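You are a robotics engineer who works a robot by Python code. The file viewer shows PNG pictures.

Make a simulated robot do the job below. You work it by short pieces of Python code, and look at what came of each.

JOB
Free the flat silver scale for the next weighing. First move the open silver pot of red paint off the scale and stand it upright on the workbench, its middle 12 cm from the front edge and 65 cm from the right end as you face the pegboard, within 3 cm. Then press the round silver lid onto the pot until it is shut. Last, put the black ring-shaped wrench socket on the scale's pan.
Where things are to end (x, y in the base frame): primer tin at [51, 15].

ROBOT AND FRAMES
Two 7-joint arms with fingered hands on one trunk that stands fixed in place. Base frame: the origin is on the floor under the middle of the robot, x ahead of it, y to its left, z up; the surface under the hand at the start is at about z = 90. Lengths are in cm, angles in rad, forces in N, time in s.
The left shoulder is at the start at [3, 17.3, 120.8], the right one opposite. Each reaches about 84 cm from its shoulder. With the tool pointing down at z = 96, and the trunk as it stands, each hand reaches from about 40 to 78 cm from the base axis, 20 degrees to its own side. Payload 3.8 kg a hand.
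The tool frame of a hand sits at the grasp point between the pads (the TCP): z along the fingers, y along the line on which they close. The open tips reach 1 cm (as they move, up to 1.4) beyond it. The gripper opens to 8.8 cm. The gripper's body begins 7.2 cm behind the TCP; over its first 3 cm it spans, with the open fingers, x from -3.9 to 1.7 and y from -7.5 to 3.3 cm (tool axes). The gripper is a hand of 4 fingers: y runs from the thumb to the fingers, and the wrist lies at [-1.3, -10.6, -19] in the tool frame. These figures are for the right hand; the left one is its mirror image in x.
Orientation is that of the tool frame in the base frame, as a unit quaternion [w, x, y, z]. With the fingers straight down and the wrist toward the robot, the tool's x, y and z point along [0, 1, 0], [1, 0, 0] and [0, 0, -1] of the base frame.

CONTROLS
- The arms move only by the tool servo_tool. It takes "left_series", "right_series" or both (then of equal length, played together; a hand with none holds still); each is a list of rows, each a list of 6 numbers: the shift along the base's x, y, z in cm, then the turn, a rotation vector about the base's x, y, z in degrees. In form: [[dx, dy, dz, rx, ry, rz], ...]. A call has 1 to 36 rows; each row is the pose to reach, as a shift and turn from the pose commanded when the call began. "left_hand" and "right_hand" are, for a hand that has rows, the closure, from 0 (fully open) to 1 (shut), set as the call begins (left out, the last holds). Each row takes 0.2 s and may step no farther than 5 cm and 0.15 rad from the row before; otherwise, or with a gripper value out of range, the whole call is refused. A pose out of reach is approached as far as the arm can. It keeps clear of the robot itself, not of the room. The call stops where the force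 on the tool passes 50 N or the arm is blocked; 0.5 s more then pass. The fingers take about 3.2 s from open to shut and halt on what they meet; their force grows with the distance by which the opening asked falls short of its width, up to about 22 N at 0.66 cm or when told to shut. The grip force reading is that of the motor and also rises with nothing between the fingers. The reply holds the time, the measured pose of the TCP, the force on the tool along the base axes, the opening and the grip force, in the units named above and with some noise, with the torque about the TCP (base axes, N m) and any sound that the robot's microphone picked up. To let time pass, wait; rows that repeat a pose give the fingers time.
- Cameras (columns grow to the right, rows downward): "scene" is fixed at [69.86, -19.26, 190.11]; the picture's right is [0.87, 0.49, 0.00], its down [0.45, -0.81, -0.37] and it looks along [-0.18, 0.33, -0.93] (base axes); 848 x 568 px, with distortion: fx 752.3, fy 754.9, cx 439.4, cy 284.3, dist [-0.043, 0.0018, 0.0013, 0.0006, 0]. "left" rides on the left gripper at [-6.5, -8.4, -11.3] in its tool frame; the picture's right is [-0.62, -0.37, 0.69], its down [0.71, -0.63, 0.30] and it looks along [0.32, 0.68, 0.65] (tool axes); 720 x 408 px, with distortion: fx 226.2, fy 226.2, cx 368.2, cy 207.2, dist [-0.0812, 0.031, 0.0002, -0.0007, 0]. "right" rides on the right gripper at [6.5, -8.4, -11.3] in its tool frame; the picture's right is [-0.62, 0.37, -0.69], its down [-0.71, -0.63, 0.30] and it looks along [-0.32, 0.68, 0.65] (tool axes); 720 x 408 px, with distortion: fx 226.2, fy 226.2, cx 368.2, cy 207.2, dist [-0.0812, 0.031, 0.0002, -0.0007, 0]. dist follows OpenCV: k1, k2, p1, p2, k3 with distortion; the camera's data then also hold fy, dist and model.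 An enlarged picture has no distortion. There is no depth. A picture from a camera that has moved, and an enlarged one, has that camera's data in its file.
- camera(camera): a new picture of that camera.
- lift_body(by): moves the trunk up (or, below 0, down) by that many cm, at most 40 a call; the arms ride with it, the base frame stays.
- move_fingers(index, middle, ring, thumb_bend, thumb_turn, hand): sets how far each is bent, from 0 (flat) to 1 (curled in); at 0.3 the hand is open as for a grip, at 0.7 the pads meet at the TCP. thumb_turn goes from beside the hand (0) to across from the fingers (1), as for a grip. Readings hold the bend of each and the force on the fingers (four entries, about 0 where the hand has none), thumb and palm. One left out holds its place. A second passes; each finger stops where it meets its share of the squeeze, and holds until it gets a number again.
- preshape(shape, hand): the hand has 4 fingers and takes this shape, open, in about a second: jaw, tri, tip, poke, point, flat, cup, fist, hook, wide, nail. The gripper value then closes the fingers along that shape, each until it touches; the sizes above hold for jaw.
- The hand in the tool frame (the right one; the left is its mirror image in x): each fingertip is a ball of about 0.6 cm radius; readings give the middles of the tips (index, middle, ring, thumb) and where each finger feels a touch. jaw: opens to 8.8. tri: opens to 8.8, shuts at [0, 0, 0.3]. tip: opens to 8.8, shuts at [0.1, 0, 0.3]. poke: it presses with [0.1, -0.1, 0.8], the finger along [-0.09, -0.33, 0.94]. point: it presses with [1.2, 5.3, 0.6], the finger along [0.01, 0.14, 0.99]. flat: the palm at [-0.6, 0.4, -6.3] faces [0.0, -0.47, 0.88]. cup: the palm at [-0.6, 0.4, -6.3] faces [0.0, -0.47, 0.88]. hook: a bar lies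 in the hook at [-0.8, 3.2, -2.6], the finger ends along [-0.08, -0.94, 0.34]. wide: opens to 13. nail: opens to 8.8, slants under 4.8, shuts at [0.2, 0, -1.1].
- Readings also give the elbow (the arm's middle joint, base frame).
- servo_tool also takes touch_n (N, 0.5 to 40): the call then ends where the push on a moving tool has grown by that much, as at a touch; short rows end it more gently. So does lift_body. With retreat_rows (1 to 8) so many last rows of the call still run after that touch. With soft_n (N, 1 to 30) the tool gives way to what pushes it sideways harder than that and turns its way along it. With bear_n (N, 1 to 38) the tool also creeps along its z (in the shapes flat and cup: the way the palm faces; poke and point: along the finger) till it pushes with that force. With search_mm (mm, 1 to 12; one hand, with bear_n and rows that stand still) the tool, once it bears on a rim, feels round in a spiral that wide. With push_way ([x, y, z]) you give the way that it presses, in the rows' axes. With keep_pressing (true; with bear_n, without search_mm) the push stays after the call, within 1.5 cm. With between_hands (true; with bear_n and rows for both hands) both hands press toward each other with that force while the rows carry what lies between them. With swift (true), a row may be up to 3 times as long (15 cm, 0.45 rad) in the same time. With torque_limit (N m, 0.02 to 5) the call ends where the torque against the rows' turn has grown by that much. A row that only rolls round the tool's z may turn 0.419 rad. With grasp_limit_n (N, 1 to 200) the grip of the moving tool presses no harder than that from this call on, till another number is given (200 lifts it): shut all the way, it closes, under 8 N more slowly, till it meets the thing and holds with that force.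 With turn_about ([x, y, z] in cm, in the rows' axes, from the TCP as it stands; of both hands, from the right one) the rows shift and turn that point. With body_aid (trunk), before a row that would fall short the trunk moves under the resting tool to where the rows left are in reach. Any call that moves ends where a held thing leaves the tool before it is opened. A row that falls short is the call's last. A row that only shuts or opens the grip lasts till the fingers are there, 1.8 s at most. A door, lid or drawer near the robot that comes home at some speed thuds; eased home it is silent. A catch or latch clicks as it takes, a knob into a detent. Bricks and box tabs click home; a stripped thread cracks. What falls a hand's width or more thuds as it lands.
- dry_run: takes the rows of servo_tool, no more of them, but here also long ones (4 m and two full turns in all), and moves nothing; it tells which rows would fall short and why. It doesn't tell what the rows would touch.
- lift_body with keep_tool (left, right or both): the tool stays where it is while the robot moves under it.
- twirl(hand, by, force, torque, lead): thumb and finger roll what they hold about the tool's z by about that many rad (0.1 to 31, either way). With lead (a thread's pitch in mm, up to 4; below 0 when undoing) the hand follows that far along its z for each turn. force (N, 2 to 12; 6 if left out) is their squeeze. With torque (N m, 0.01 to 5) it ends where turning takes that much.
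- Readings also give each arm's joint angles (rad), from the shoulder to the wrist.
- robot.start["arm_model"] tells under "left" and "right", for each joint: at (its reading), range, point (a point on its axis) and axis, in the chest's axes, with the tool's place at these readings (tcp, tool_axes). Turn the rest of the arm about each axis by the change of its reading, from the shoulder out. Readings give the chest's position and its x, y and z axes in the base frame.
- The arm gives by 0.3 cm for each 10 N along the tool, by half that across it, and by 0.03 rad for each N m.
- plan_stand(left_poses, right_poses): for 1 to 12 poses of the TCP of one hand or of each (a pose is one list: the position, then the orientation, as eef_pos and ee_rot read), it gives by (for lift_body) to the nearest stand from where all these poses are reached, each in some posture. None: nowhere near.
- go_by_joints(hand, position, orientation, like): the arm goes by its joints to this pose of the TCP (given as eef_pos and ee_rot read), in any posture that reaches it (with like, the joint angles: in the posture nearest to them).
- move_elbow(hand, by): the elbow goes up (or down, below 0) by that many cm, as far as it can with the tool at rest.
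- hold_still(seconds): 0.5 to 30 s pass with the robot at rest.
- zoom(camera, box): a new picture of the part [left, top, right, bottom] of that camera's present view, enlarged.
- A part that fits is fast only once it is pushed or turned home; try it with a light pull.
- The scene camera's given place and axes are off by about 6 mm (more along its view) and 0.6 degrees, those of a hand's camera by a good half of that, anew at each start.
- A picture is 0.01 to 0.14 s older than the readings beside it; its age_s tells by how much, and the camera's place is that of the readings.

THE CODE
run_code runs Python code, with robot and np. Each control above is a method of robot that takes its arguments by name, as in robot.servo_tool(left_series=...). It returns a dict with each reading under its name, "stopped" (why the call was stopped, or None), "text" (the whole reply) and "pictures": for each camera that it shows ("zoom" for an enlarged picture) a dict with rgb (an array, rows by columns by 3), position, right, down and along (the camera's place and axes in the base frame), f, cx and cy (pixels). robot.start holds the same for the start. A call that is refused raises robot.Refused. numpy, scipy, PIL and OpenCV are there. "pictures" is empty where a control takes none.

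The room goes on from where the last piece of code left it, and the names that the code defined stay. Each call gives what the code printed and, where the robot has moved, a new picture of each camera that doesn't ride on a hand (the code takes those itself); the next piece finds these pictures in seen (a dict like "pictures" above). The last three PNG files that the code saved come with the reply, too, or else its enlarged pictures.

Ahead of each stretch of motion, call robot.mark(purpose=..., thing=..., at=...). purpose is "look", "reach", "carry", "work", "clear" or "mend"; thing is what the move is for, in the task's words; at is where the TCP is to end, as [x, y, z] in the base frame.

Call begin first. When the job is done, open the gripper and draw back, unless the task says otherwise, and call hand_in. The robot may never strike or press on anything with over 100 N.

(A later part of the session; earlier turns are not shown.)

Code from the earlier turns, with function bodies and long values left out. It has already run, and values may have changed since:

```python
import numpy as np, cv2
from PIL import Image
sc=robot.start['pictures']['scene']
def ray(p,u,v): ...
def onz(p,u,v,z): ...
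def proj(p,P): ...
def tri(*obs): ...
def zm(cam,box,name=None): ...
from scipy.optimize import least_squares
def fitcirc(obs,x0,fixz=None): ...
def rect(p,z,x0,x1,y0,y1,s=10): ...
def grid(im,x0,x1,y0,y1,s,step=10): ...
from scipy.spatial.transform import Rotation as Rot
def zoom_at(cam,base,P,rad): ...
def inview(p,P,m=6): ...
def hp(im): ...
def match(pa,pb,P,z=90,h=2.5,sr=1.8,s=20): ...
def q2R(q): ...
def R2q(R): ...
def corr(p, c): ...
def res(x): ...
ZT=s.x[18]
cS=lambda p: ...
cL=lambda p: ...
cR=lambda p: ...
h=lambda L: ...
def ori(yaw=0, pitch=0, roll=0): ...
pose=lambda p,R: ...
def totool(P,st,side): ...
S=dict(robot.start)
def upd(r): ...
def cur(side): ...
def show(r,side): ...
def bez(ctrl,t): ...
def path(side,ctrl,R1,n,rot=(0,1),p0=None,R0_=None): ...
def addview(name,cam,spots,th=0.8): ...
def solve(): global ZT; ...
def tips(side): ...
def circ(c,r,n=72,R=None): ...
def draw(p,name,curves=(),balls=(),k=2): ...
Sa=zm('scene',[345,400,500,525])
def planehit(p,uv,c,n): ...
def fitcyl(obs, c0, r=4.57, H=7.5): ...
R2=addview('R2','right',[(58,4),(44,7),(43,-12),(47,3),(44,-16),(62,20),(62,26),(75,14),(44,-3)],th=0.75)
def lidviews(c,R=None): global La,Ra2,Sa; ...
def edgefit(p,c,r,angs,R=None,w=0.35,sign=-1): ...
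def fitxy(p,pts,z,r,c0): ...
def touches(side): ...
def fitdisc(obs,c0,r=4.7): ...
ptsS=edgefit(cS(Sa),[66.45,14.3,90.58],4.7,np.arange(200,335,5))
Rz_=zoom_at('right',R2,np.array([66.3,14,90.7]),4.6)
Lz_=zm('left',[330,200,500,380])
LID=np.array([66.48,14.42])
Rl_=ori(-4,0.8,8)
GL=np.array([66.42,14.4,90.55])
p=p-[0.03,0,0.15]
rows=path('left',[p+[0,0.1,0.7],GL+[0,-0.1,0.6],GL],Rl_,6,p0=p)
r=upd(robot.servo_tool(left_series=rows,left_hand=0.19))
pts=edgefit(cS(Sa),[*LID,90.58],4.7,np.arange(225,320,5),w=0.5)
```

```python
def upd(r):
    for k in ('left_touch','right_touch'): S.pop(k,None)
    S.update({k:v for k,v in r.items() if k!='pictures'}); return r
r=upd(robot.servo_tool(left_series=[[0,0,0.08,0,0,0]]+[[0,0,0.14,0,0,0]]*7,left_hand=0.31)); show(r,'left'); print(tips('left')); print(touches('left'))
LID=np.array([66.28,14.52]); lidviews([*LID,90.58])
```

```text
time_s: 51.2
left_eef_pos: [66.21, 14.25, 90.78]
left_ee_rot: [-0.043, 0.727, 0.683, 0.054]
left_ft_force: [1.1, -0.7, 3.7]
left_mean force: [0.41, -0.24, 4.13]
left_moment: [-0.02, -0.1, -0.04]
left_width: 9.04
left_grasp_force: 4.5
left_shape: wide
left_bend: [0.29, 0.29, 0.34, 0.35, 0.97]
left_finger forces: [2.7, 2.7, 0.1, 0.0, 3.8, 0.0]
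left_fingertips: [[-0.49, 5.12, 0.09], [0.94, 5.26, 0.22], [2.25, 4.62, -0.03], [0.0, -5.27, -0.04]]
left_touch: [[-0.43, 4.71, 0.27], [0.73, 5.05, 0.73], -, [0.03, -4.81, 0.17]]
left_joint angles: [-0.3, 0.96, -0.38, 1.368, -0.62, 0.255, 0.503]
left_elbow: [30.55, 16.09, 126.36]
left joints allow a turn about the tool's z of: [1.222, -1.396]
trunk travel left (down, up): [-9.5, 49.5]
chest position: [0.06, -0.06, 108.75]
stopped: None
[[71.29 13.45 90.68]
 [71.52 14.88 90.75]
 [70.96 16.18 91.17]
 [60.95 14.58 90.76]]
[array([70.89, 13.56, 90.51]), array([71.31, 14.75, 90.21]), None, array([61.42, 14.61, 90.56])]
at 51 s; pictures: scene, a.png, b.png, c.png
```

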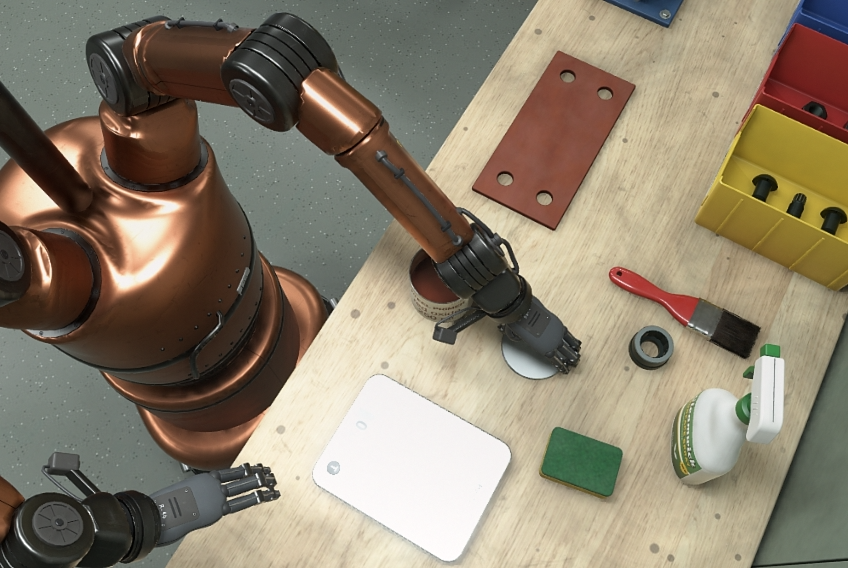

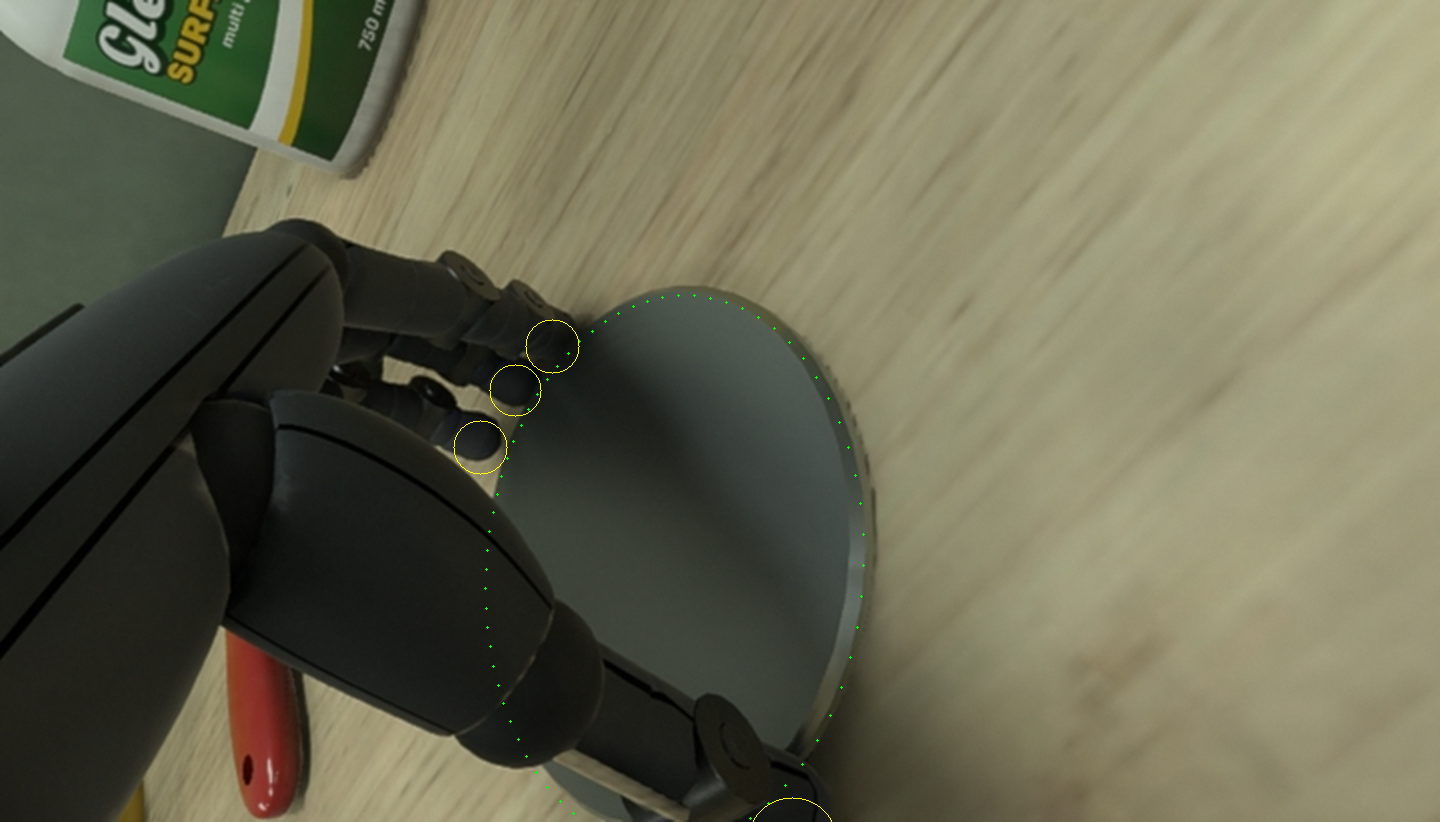

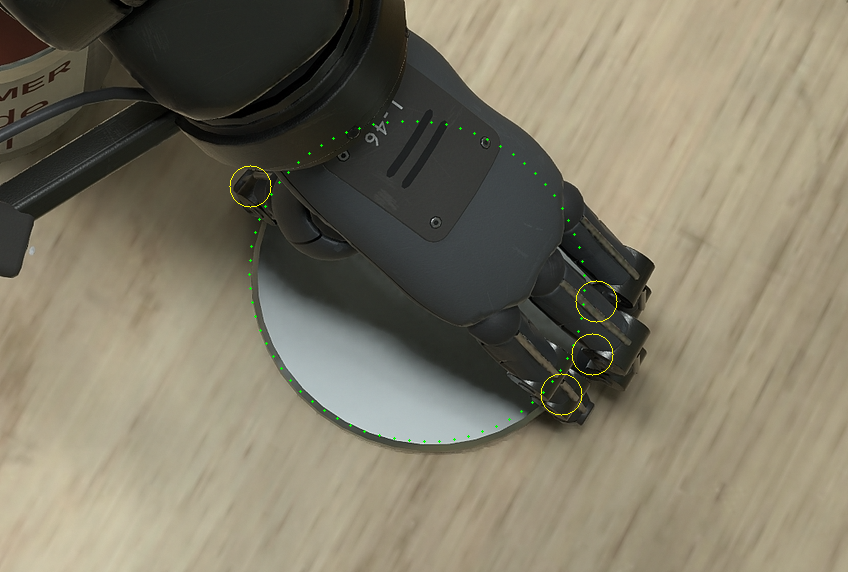

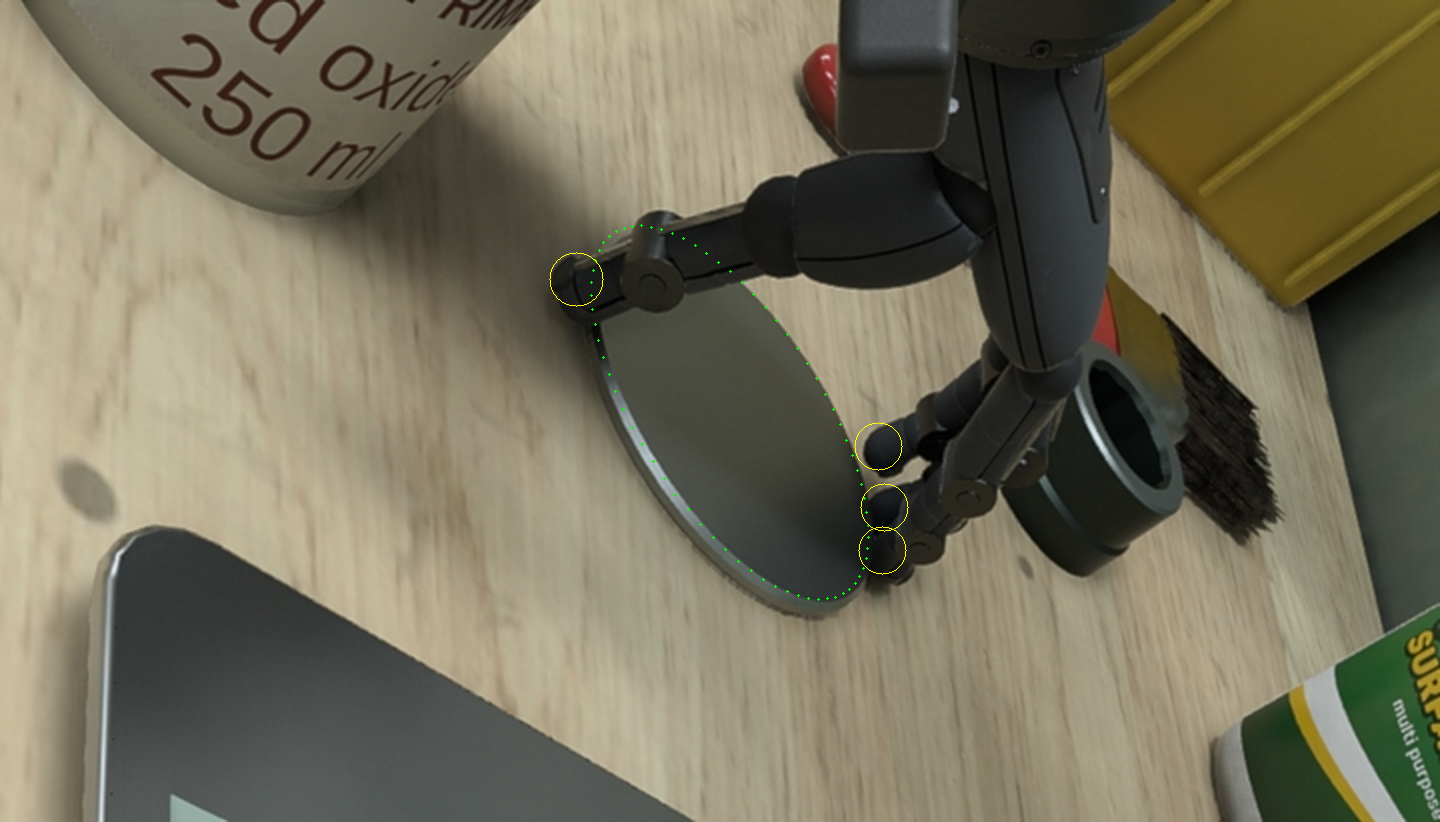

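```python
r=upd(robot.servo_tool(left_series=[[0,0,-0.2,0,-0.2,0],[0,0,-0.4,0,-0.4,0],[0,0,-0.45,0,-0.4,0],[0,0,-0.45,0,-0.4,0]])); show(r,'left'); print(tips('left')); print(touches('left'))
```

```text
time_s: 52.5
left_eef_pos: [66.28, 14.42, 90.63]
left_ee_rot: [-0.039, 0.727, 0.683, 0.06]
left_ft_force: [-0.9, -0.8, 9.7]
left_moment: [0.0, -0.21, -0.07]
left_width: 9.03
left_grasp_force: 1.5
left_shape: wide
left_bend: [0.29, 0.29, 0.35, 0.35, 0.97]
left_finger forces: [1.5, 6.1, 0.1, 0.0, 3.3, 0.1]
left_fingertips: [[-0.57, 5.14, 0.21], [0.87, 5.13, 0.31], [2.27, 4.58, -0.11], [-0.03, -5.36, -0.01]]
left_touch: [[-0.28, 4.74, 0.3], [0.63, 5.32, 0.78], -, [0.04, -5.12, 0.29]]
left_joint angles: [-0.307, 0.963, -0.398, 1.379, -0.621, 0.229, 0.515]
left_elbow: [30.32, 16.01, 126.14]
left joints allow a turn about the tool's z of: [1.222, -1.396]
trunk travel left (down, up): [-9.5, 49.5]
chest position: [0.02, -0.08, 108.75]
stopped: None
[[71.38 13.56 90.47]
 [71.46 14.99 90.57]
 [70.98 16.35 91.17]
 [60.93 14.73 90.5 ]]
[array([71.  , 13.88, 90.41]), array([71.65, 14.81, 90.08]), None, array([61.18, 14.83, 90.22])]
at 52 s; pictures: scene
```

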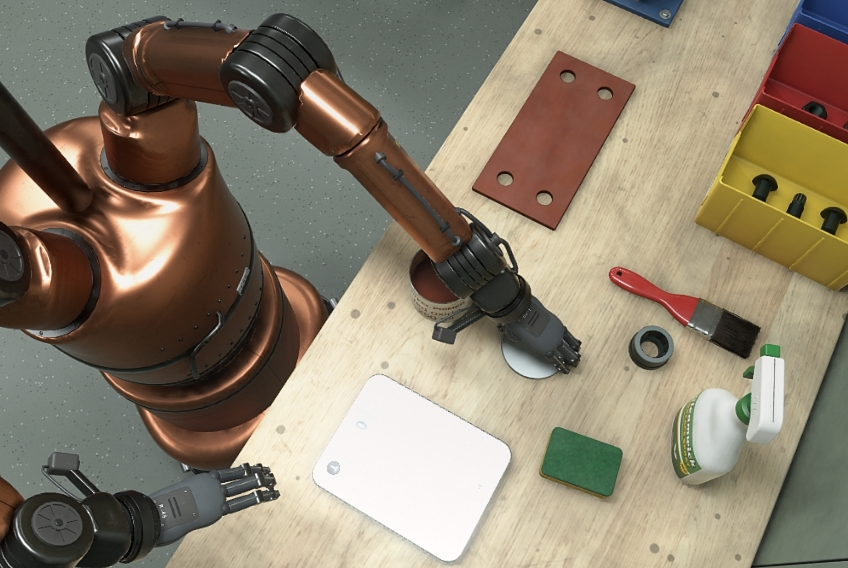

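```python
r=upd(robot.servo_tool(left_series=[[0,0,0,0,0,0]]*3,left_hand=0.345)); show(r,'left'); print(tips('left')); print(touches('left'))
lidviews([*LID,90.58])
```

```text
time_s: 53.6
left_eef_pos: [66.32, 14.38, 90.66]
left_ee_rot: [-0.039, 0.727, 0.683, 0.057]
left_ft_force: [1.2, -0.3, 9.4]
left_mean force: [0.24, -1.14, 9.14]
left_moment: [-0.01, -0.19, -0.06]
left_width: 8.68
left_grasp_force: 5.2
left_shape: wide
left_bend: [0.29, 0.3, 0.38, 0.28, 0.97]
left_finger forces: [7.7, 4.3, 0.1, 0.0, 7.6, 0.0]
left_fingertips: [[-0.5, 5.01, 0.18], [1.0, 5.01, 0.19], [2.27, 4.2, 0.0], [-0.09, -5.31, 0.03]]
left_touch: [[-0.31, 4.61, 0.22], [0.78, 4.77, 0.62], -, [-0.07, -4.87, 0.08]]
left_joint angles: [-0.304, 0.963, -0.389, 1.374, -0.621, 0.237, 0.51]
left_elbow: [30.48, 15.99, 126.03]
left joints allow a turn about the tool's z of: [1.222, -1.396]
trunk travel left (down, up): [-9.5, 49.5]
chest position: [0.05, -0.08, 108.75]
stopped: None
[[71.29 13.59 90.52]
 [71.38 15.07 90.71]
 [70.65 16.36 91.06]
 [61.02 14.63 90.51]]
[array([70.91, 13.81, 90.5 ]), array([71.14, 14.93, 90.25]), None, array([61.46, 14.63, 90.47])]
at 54 s; pictures: scene, a.png, b.png, c.png
```

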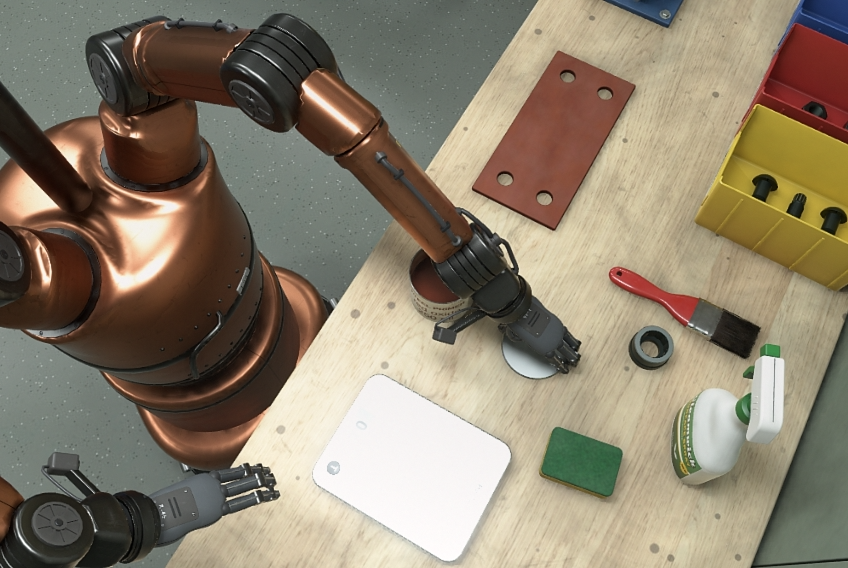

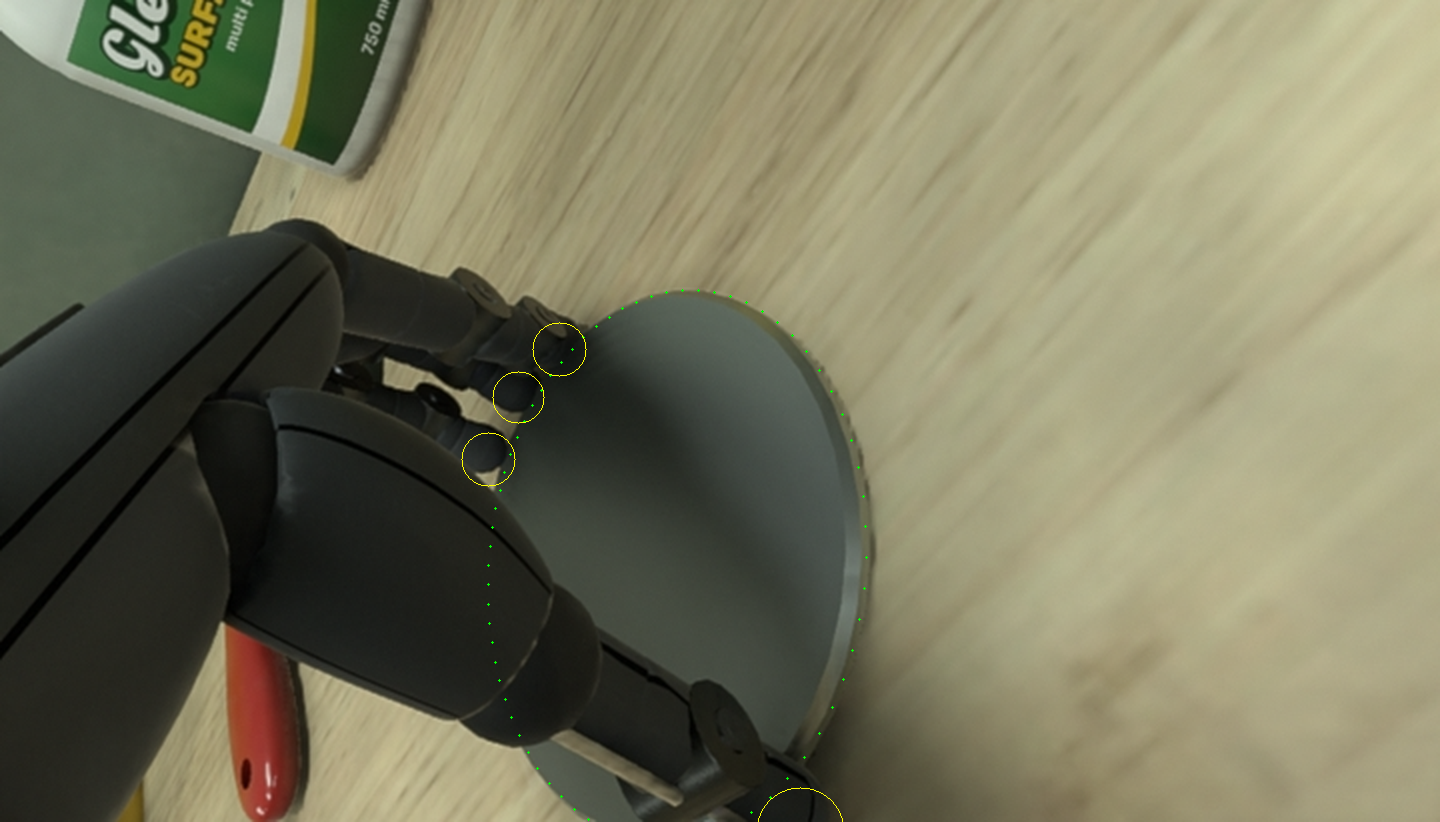

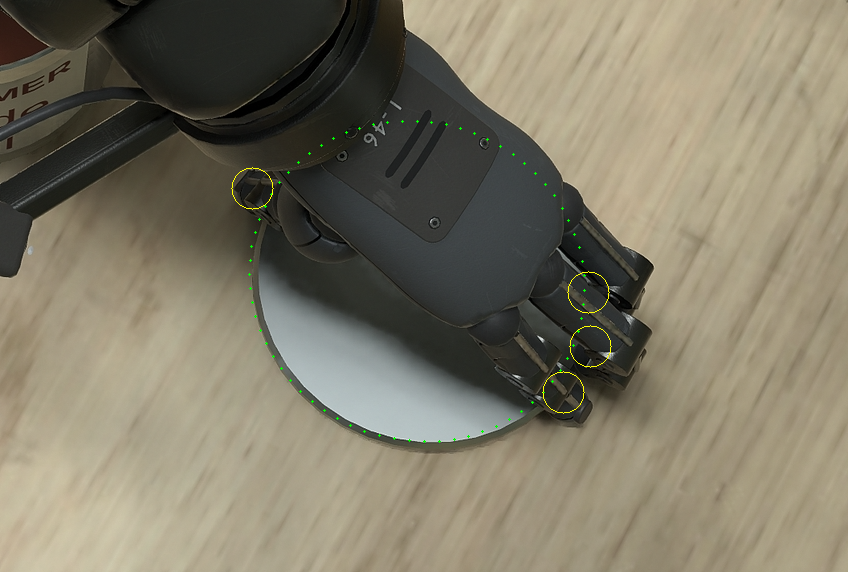

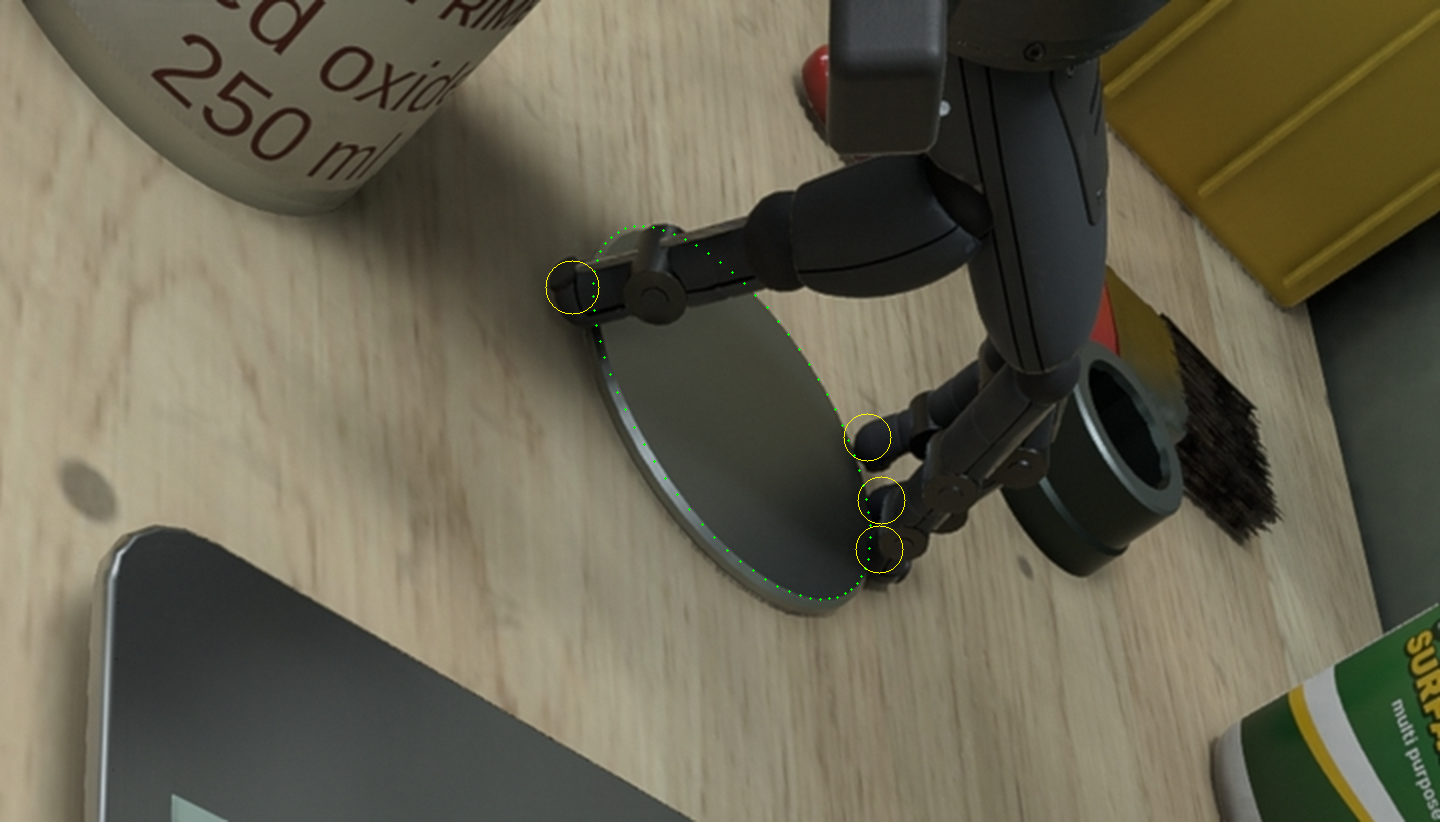

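```python
robot.mark(purpose='carry',thing='round silver lid',at=[51.1,15.1,98.1])
r=upd(robot.servo_tool(left_series=[[0,0,z,0,0,0] for z in (0.25,0.55,0.9,1.3,1.7,1.9)])); show(r,'left'); print(tips('left')); print(touches('left'))
lidviews([66.35,14.55,91.75])
```

```text
time_s: 55.4
left_eef_pos: [66.3, 14.47, 91.97]
left_ee_rot: [-0.043, 0.727, 0.683, 0.055]
left_ft_force: [-0.6, -0.5, 0.2]
left_moment: [0.02, 0.02, 0.02]
left_width: 8.24
left_grasp_force: 0.0
left_shape: wide
left_bend: [0.32, 0.32, 0.31, 0.34, 0.98]
left_finger forces: [0.1, 0.0, 0.0, 0.0, 0.1, 0.0]
left_fingertips: [[-0.49, 4.9, 0.26], [0.91, 4.77, 0.32], [2.28, 4.85, 0.02], [-0.05, -4.93, 0.17]]
left_joint angles: [-0.298, 0.934, -0.367, 1.372, -0.616, 0.278, 0.485]
left_elbow: [29.98, 16.62, 126.96]
left joints allow a turn about the tool's z of: [1.222, -1.396]
trunk travel left (down, up): [-9.5, 49.5]
chest position: [0.1, -0.05, 108.75]
stopped in row 6 (left hand): the held thing left the tool; the commanded pose is now the measured one
stopped: stopped in row 6 (left hand): the held thing left the tool; the commanded pose is now the measured one
[[71.17 13.71 91.71]
 [71.12 15.11 91.84]
 [71.28 16.42 92.33]
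 [61.38 14.76 91.73]]
[]
at 55 s; pictures: scene, a.png, b.png, c.png
```

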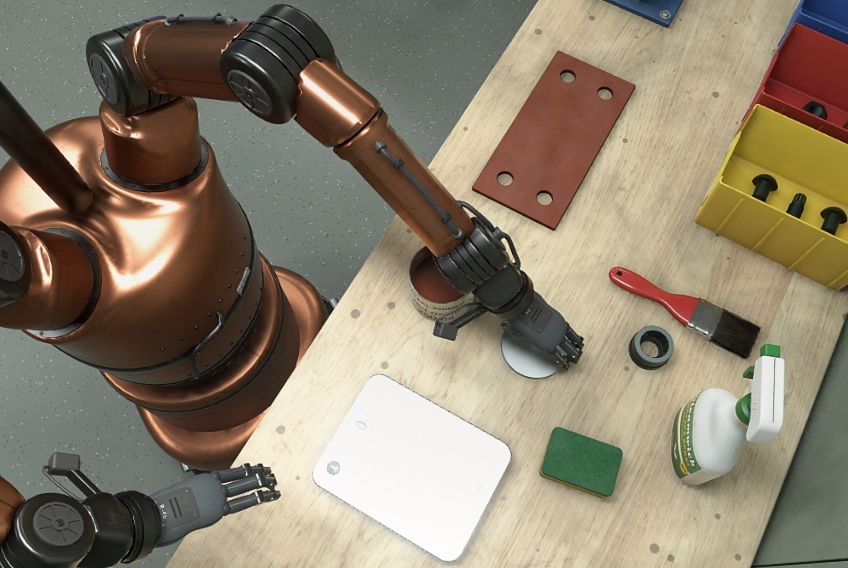

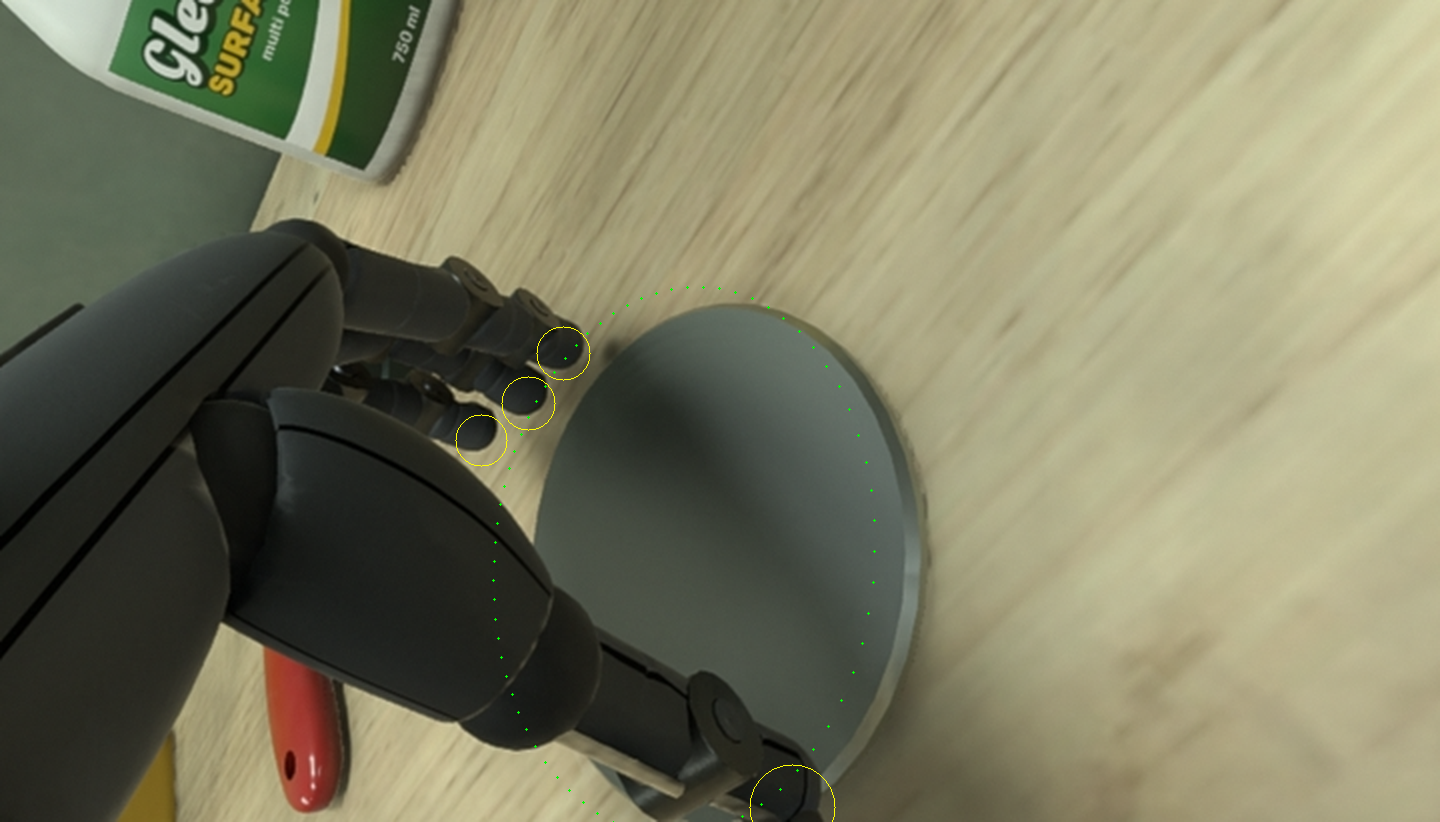

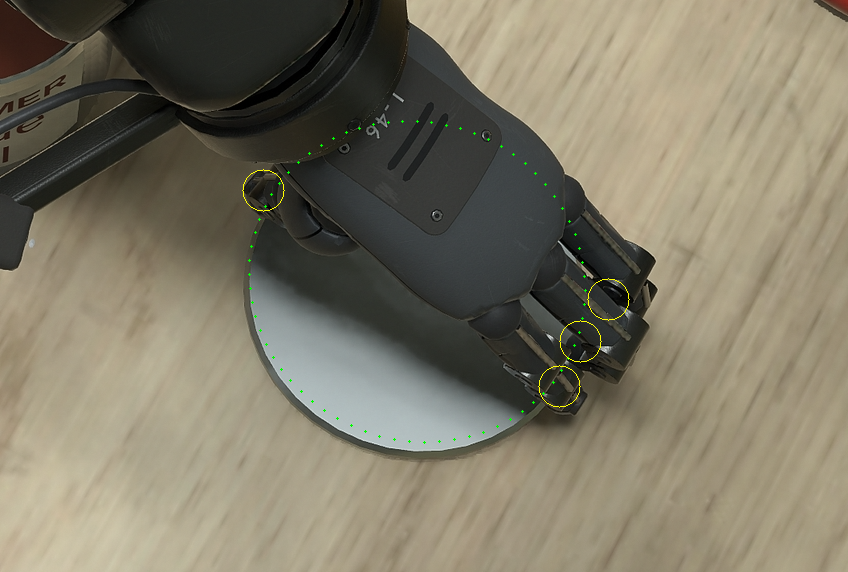

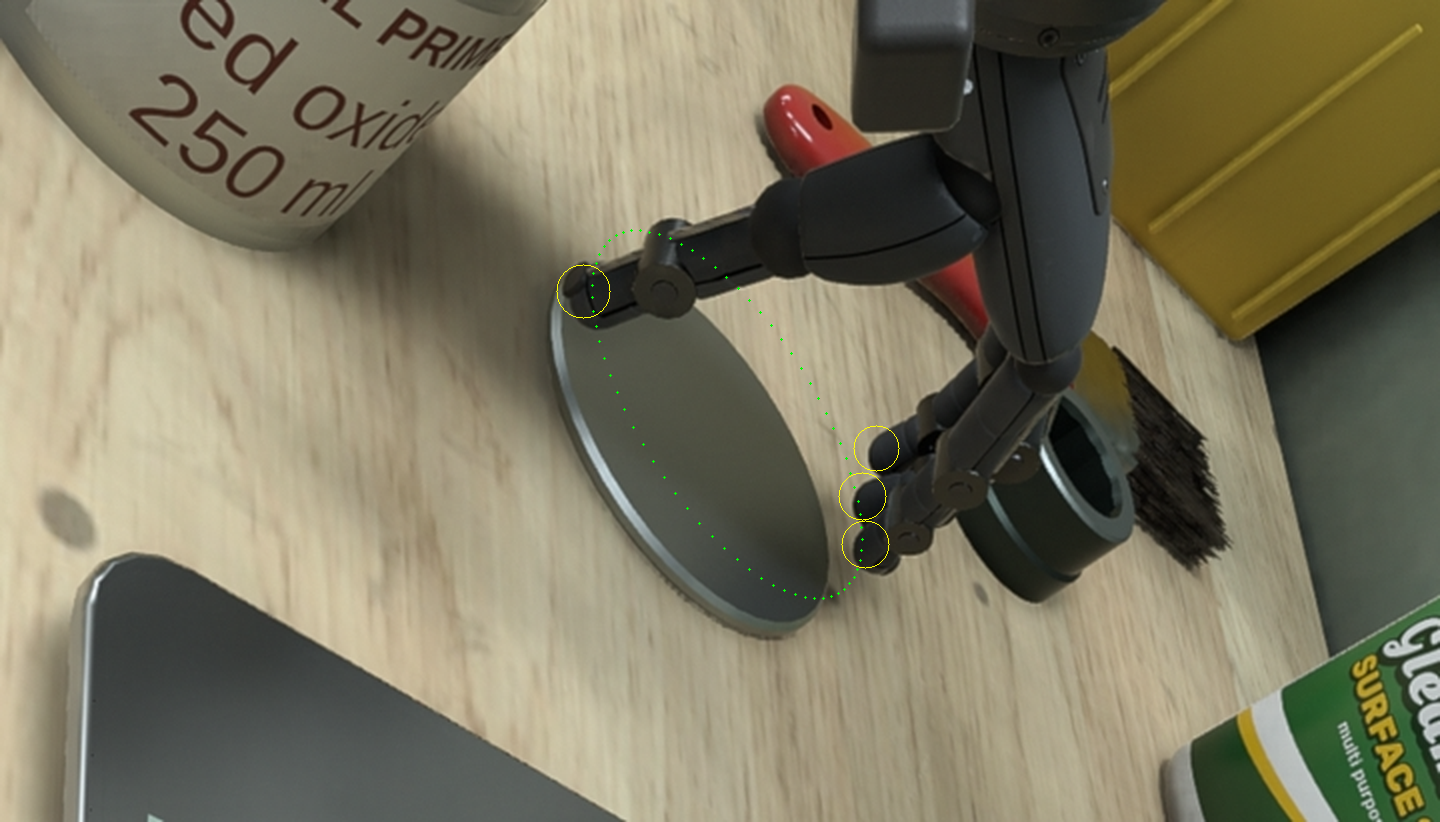

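```python
pts=edgefit(cS(Sa),[66.38,14.75,90.58],4.7,np.arange(205,325,5),w=0.5); LID,e=fitxy(cS(Sa),pts,90.58,4.7,LID); print(LID,e)
B=(30,80,0,40)
im=grid(rect(cS(sc),ZT,*B,20),*B,20,5); Image.fromarray(im).save('a.png')
Re=zm('right',[245,15,300,100]); draw(cR(Re),'b',[np.array([[38.8,y,90.1] for y in np.arange(0,40,1.)]),np.array([[38.8,y,86.1] for y in np.arange(0,40,1.)])])
for z in (80,90,100): print(z,onz(cS(sc),247,262,z))
AM=robot.start['arm_model']
def fk(side,q,chest=None):
    m=AM[side]; chest=np.array(S['chest position']) if chest is None else chest
    Rm=np.eye(3); t=np.zeros(3); P=[]
    for i in range(7):
        a=np.array(m['axis'][i]); c=np.array(m['point'][i]); P.append(Rm@c+t+chest)
        Ri=Rot.from_rotvec(a*(q[i]-m['at'][i])).as_matrix()
        t=t+Rm@(c-Ri@c); Rm=Rm@Ri
    return Rm@np.array(m['tcp'])+t+chest,Rot.from_matrix(Rm@np.array(m['tool_axes']).T),np.array(P)
def ik(side,p,R,q0,chest=None):
    lo,hi=np.array(AM[side]['range']).T
    def f(q):
        a,b,_=fk(side,q,chest); return np.r_[a-p,30*(b*R.inv()).as_rotvec(),0.05*(q-q0)]
    s=least_squares(f,np.clip(q0,lo+.06,hi-.06),bounds=(lo+.05,hi-.05)); return s.x,np.linalg.norm(s.fun[:6])
print(fk('right',S['right_joint angles'])[0],S['right_eef_pos'])
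def palmup(yaw):
    a=np.radians(yaw); z=np.array([np.cos(a),np.sin(a),0]); y=np.array([0,0,-1.]); return Rot.from_matrix(np.stack([np.cross(y,z),y,z],1))
for side,yaws,sg in (('right',(20,35,50,65),1),('left',(0,-20,-35,-50),-1)):
  for yw in yaws:
    for yl in (25.8,19):
        P=np.array([37,yl-sg*2,90.3]); r=robot.plan_stand(**{side+'_poses':[pose(P,palmup(yw)),pose([46.6,15.2-sg*2.6,98],palmup(yw))]})
        q,e=ik(side,P,palmup(yw),np.array([0,0.5,0,2,-1*sg,0.6,-2*sg]))
        print(side,yw,yl,r['text'],q,round(e,2),fk(side,q)[2][[3,5]].round(0).tolist())
```

```text
[66.41 14.65] 0.006
80 [19.27  7.81 80.  ]
90 [23.82  5.33 90.  ]
100 [ 28.37   2.86 100.  ]
[ 43.98 -24.22 105.08] [43.95, -24.18, 105.23]
right 20 25.8 by: 0.0 [-0.74  1.22  0.4   1.98 -2.19  1.16 -0.69] 0.0 [[25.0, 1.0, 124.0], [19.0, 18.0, 101.0]]
right 20 19 by: 0.0 [-0.54  1.16  0.46  2.22 -2.33  1.28 -0.64] 0.0 [[29.0, -5.0, 124.0], [19.0, 12.0, 101.0]]
right 35 25.8 by: 0.0 [-0.46  1.23  0.55  2.11 -2.49  1.14 -0.89] 0.0 [[30.0, -5.0, 122.0], [21.0, 14.0, 101.0]]
right 35 19 by: 0.0 [-0.25  1.18  0.59  2.32 -2.62  1.23 -0.9 ] 0.0 [[33.0, -12.0, 121.0], [21.0, 7.0, 101.0]]
right 50 25.8 by: 0.0 [-1.26  1.13 -0.43  2.17 -0.07 -0.73 -2.87] 0.0 [[14.0, 6.0, 129.0], [24.0, 10.0, 101.0]]
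right 50 19 by: 0.0 [-1.12  1.05 -0.44  2.36 -0.16 -0.89 -2.95] 0.0 [[17.0, 2.0, 130.0], [24.0, 3.0, 101.0]]
right 65 25.8 by: 0.0 [-1.02  1.07 -0.35  2.15 -0.46 -0.76 -2.95] 0.0 [[20.0, 1.0, 129.0], [28.0, 7.0, 101.0]]
right 65 19 by: 0.0 [-0.97  1.02 -0.47  2.32 -0.59 -0.91 -2.95] 0.0 [[21.0, -0.0, 130.0], [28.0, 0.0, 101.0]]
left 0 25.8 by: 10.0 [ 0.03  0.76 -0.75  2.52  2.45  1.19  0.09] 6.29 [[27.0, 28.0, 128.0], [22.0, 31.0, 99.0]]
left 0 19 by: 20.0 [ 0.07  0.8  -0.3   2.52 -0.19 -1.13  2.95] 8.84 [[28.0, 27.0, 127.0], [26.0, 22.0, 97.0]]
left -20 25.8 by: 10.0 [ 0.14  0.64 -0.79  2.52  2.01  1.15 -0.01] 1.99 [[24.0, 31.0, 130.0], [20.0, 35.0, 100.0]]
left -20 19 by: 10.0 [ 0.01  0.75 -0.72  2.52  2.17  1.17 -0.01] 5.52 [[27.0, 27.0, 128.0], [23.0, 31.0, 99.0]]
left -35 25.8 by: 0.0 [ 0.52  0.48 -0.41  2.44  1.68  0.89 -0.03] 0.0 [[18.0, 36.0, 131.0], [21.0, 38.0, 101.0]]
left -35 19 by: 10.0 [ 0.02  0.68 -0.78  2.52  1.9   1.14 -0.04] 1.94 [[25.0, 28.0, 130.0], [22.0, 32.0, 100.0]]
left -50 25.8 by: 0.0 [ 0.76  0.48 -0.14  2.26  1.22  0.81  0.21] 0.0 [[16.0, 39.0, 130.0], [24.0, 42.0, 101.0]]
left -50 19 by: 0.0 [ 0.51  0.5  -0.25  2.43  1.54  0.78 -0.01] 0.0 [[19.0, 36.0, 130.0], [24.0, 35.0, 101.0]]
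at 55 s; pictures: scene, a.png, b.png
```

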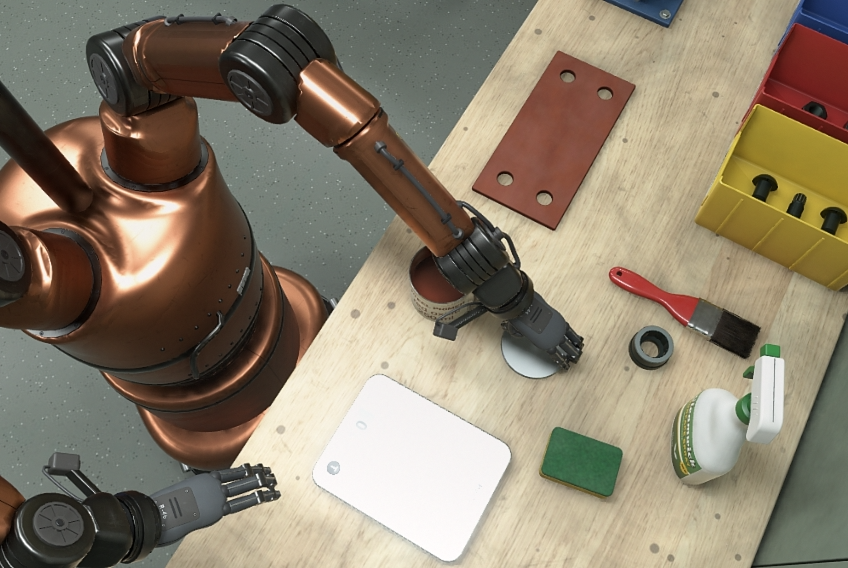

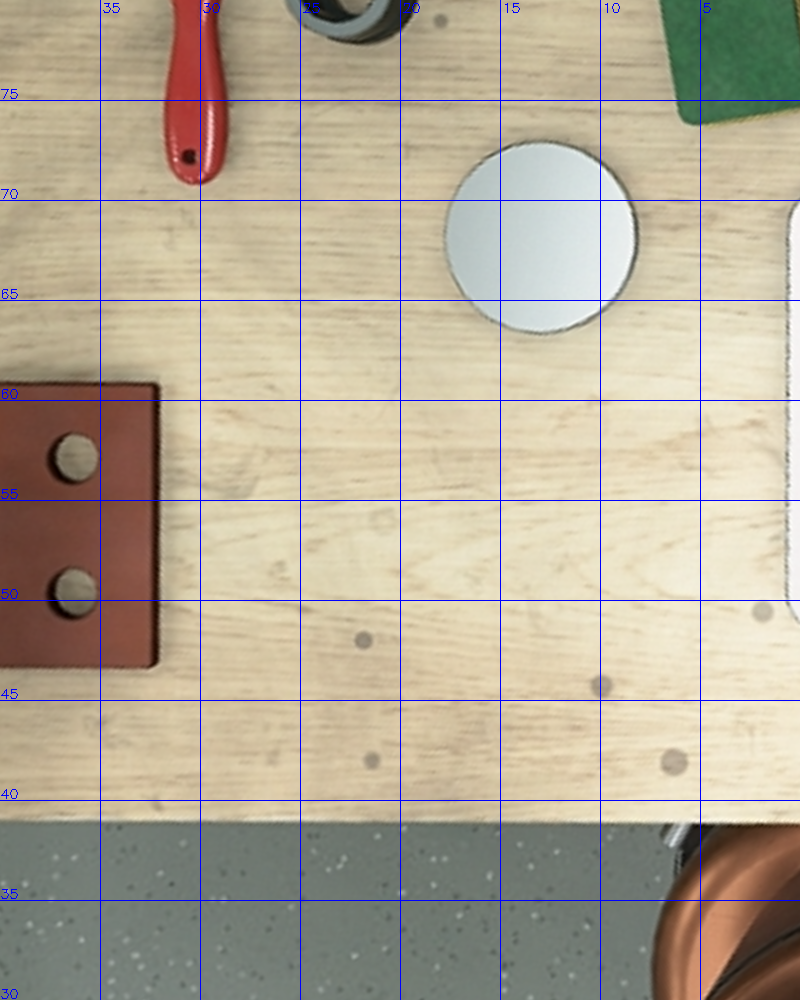

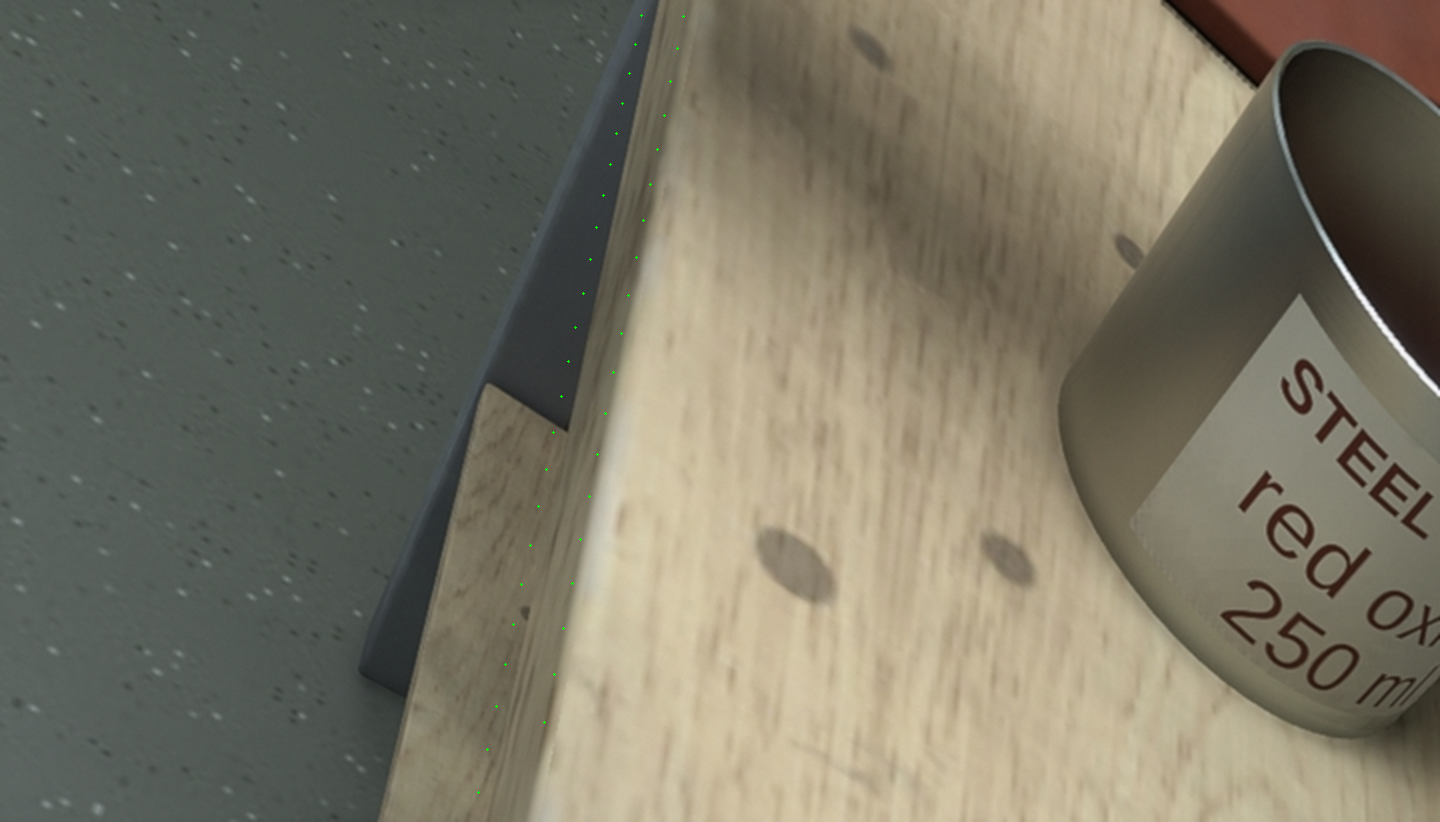

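```python
Rs=ori(-4,3.5,-8); th=np.array(S['left_fingertips'][3])
T0=np.array([LID[0]+0.5,LID[1],91.25])-Rs.apply(th)
p,R=cur('left')
rows=path('left',[p+[1,0,0.7],T0+[-0.3,0,1.0],T0],Rs,6)
print(robot.dry_run(left_series=rows)['text'])
robot.mark(purpose='reach',thing='round silver lid',at=T0.tolist())
r=upd(robot.servo_tool(left_series=rows))
r=upd(robot.servo_tool(left_series=[[0,0,0,0,0,0]]*2,bear_n=4,push_way=[0,0,-1])); show(r,'left'); print(tips('left')); print(touches('left'))
if r['left_finger forces'][4]>2 and max(r['left_finger forces'][:3])<0.5:
    p,R=cur('left'); o=p-np.r_[LID,0]
    rows=path('left',[o+[64,21,0],o+[61,25.3,0],o+[57,25.8,0]],None,14)
    robot.mark(purpose='work',thing='round silver lid',at=(o+[40.8,25.8,0]).tolist())
    r=upd(robot.servo_tool(left_series=rows,bear_n=4,push_way=[0,0,-1])); show(r,'left'); print(tips('left')); print(touches('left'))
    lidviews([57,25.8,90.58])
else: lidviews([*LID,90.58])
```

```text
every row is in reach
left fingertips at the last pose, as now bent (base frame): [[76.6, 13.5, 91.9], [76.6, 14.9, 91.6], [76.8, 16.3, 91.7], [66.9, 14.7, 91.3]]
time_s: 57.8
left_eef_pos: [71.9, 14.4, 91.43]
left_ee_rot: [0.07, 0.73, 0.679, -0.031]
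left_ft_force: [1.0, -0.3, 2.1]
left_mean force: [-0.27, 0.2, 0.18]
left_moment: [0.06, 0.12, 0.02]
left_width: 8.24
left_grasp_force: 0.0
left_shape: wide
left_bend: [0.32, 0.32, 0.31, 0.34, 0.98]
left_finger forces: [0.1, 0.0, 0.1, 0.0, 1.7, 0.0]
left_fingertips: [[-0.55, 4.8, 0.21], [0.91, 4.77, 0.32], [2.28, 4.85, 0.02], [-0.03, -4.91, 0.04]]
left_touch: [-, -, -, [0.11, -5.0, 0.76]]
left_joint angles: [0.075, 1.058, 0.108, 1.03, -0.459, 0.387, 0.159]
left_elbow: [32.69, 23.52, 120.16]
left joints allow a turn about the tool's z of: [0.698, -1.047]
trunk travel left (down, up): [-9.5, 49.5]
chest position: [0.09, -0.05, 108.75]
stopped: None
[[76.65 13.5  91.59]
 [76.74 14.93 91.27]
 [76.9  16.32 91.38]
 [67.01 14.7  91.1 ]]
[None, None, None, array([66.97, 14.74, 90.36])]
at 58 s; pictures: scene, a.png, b.png, c.png
```

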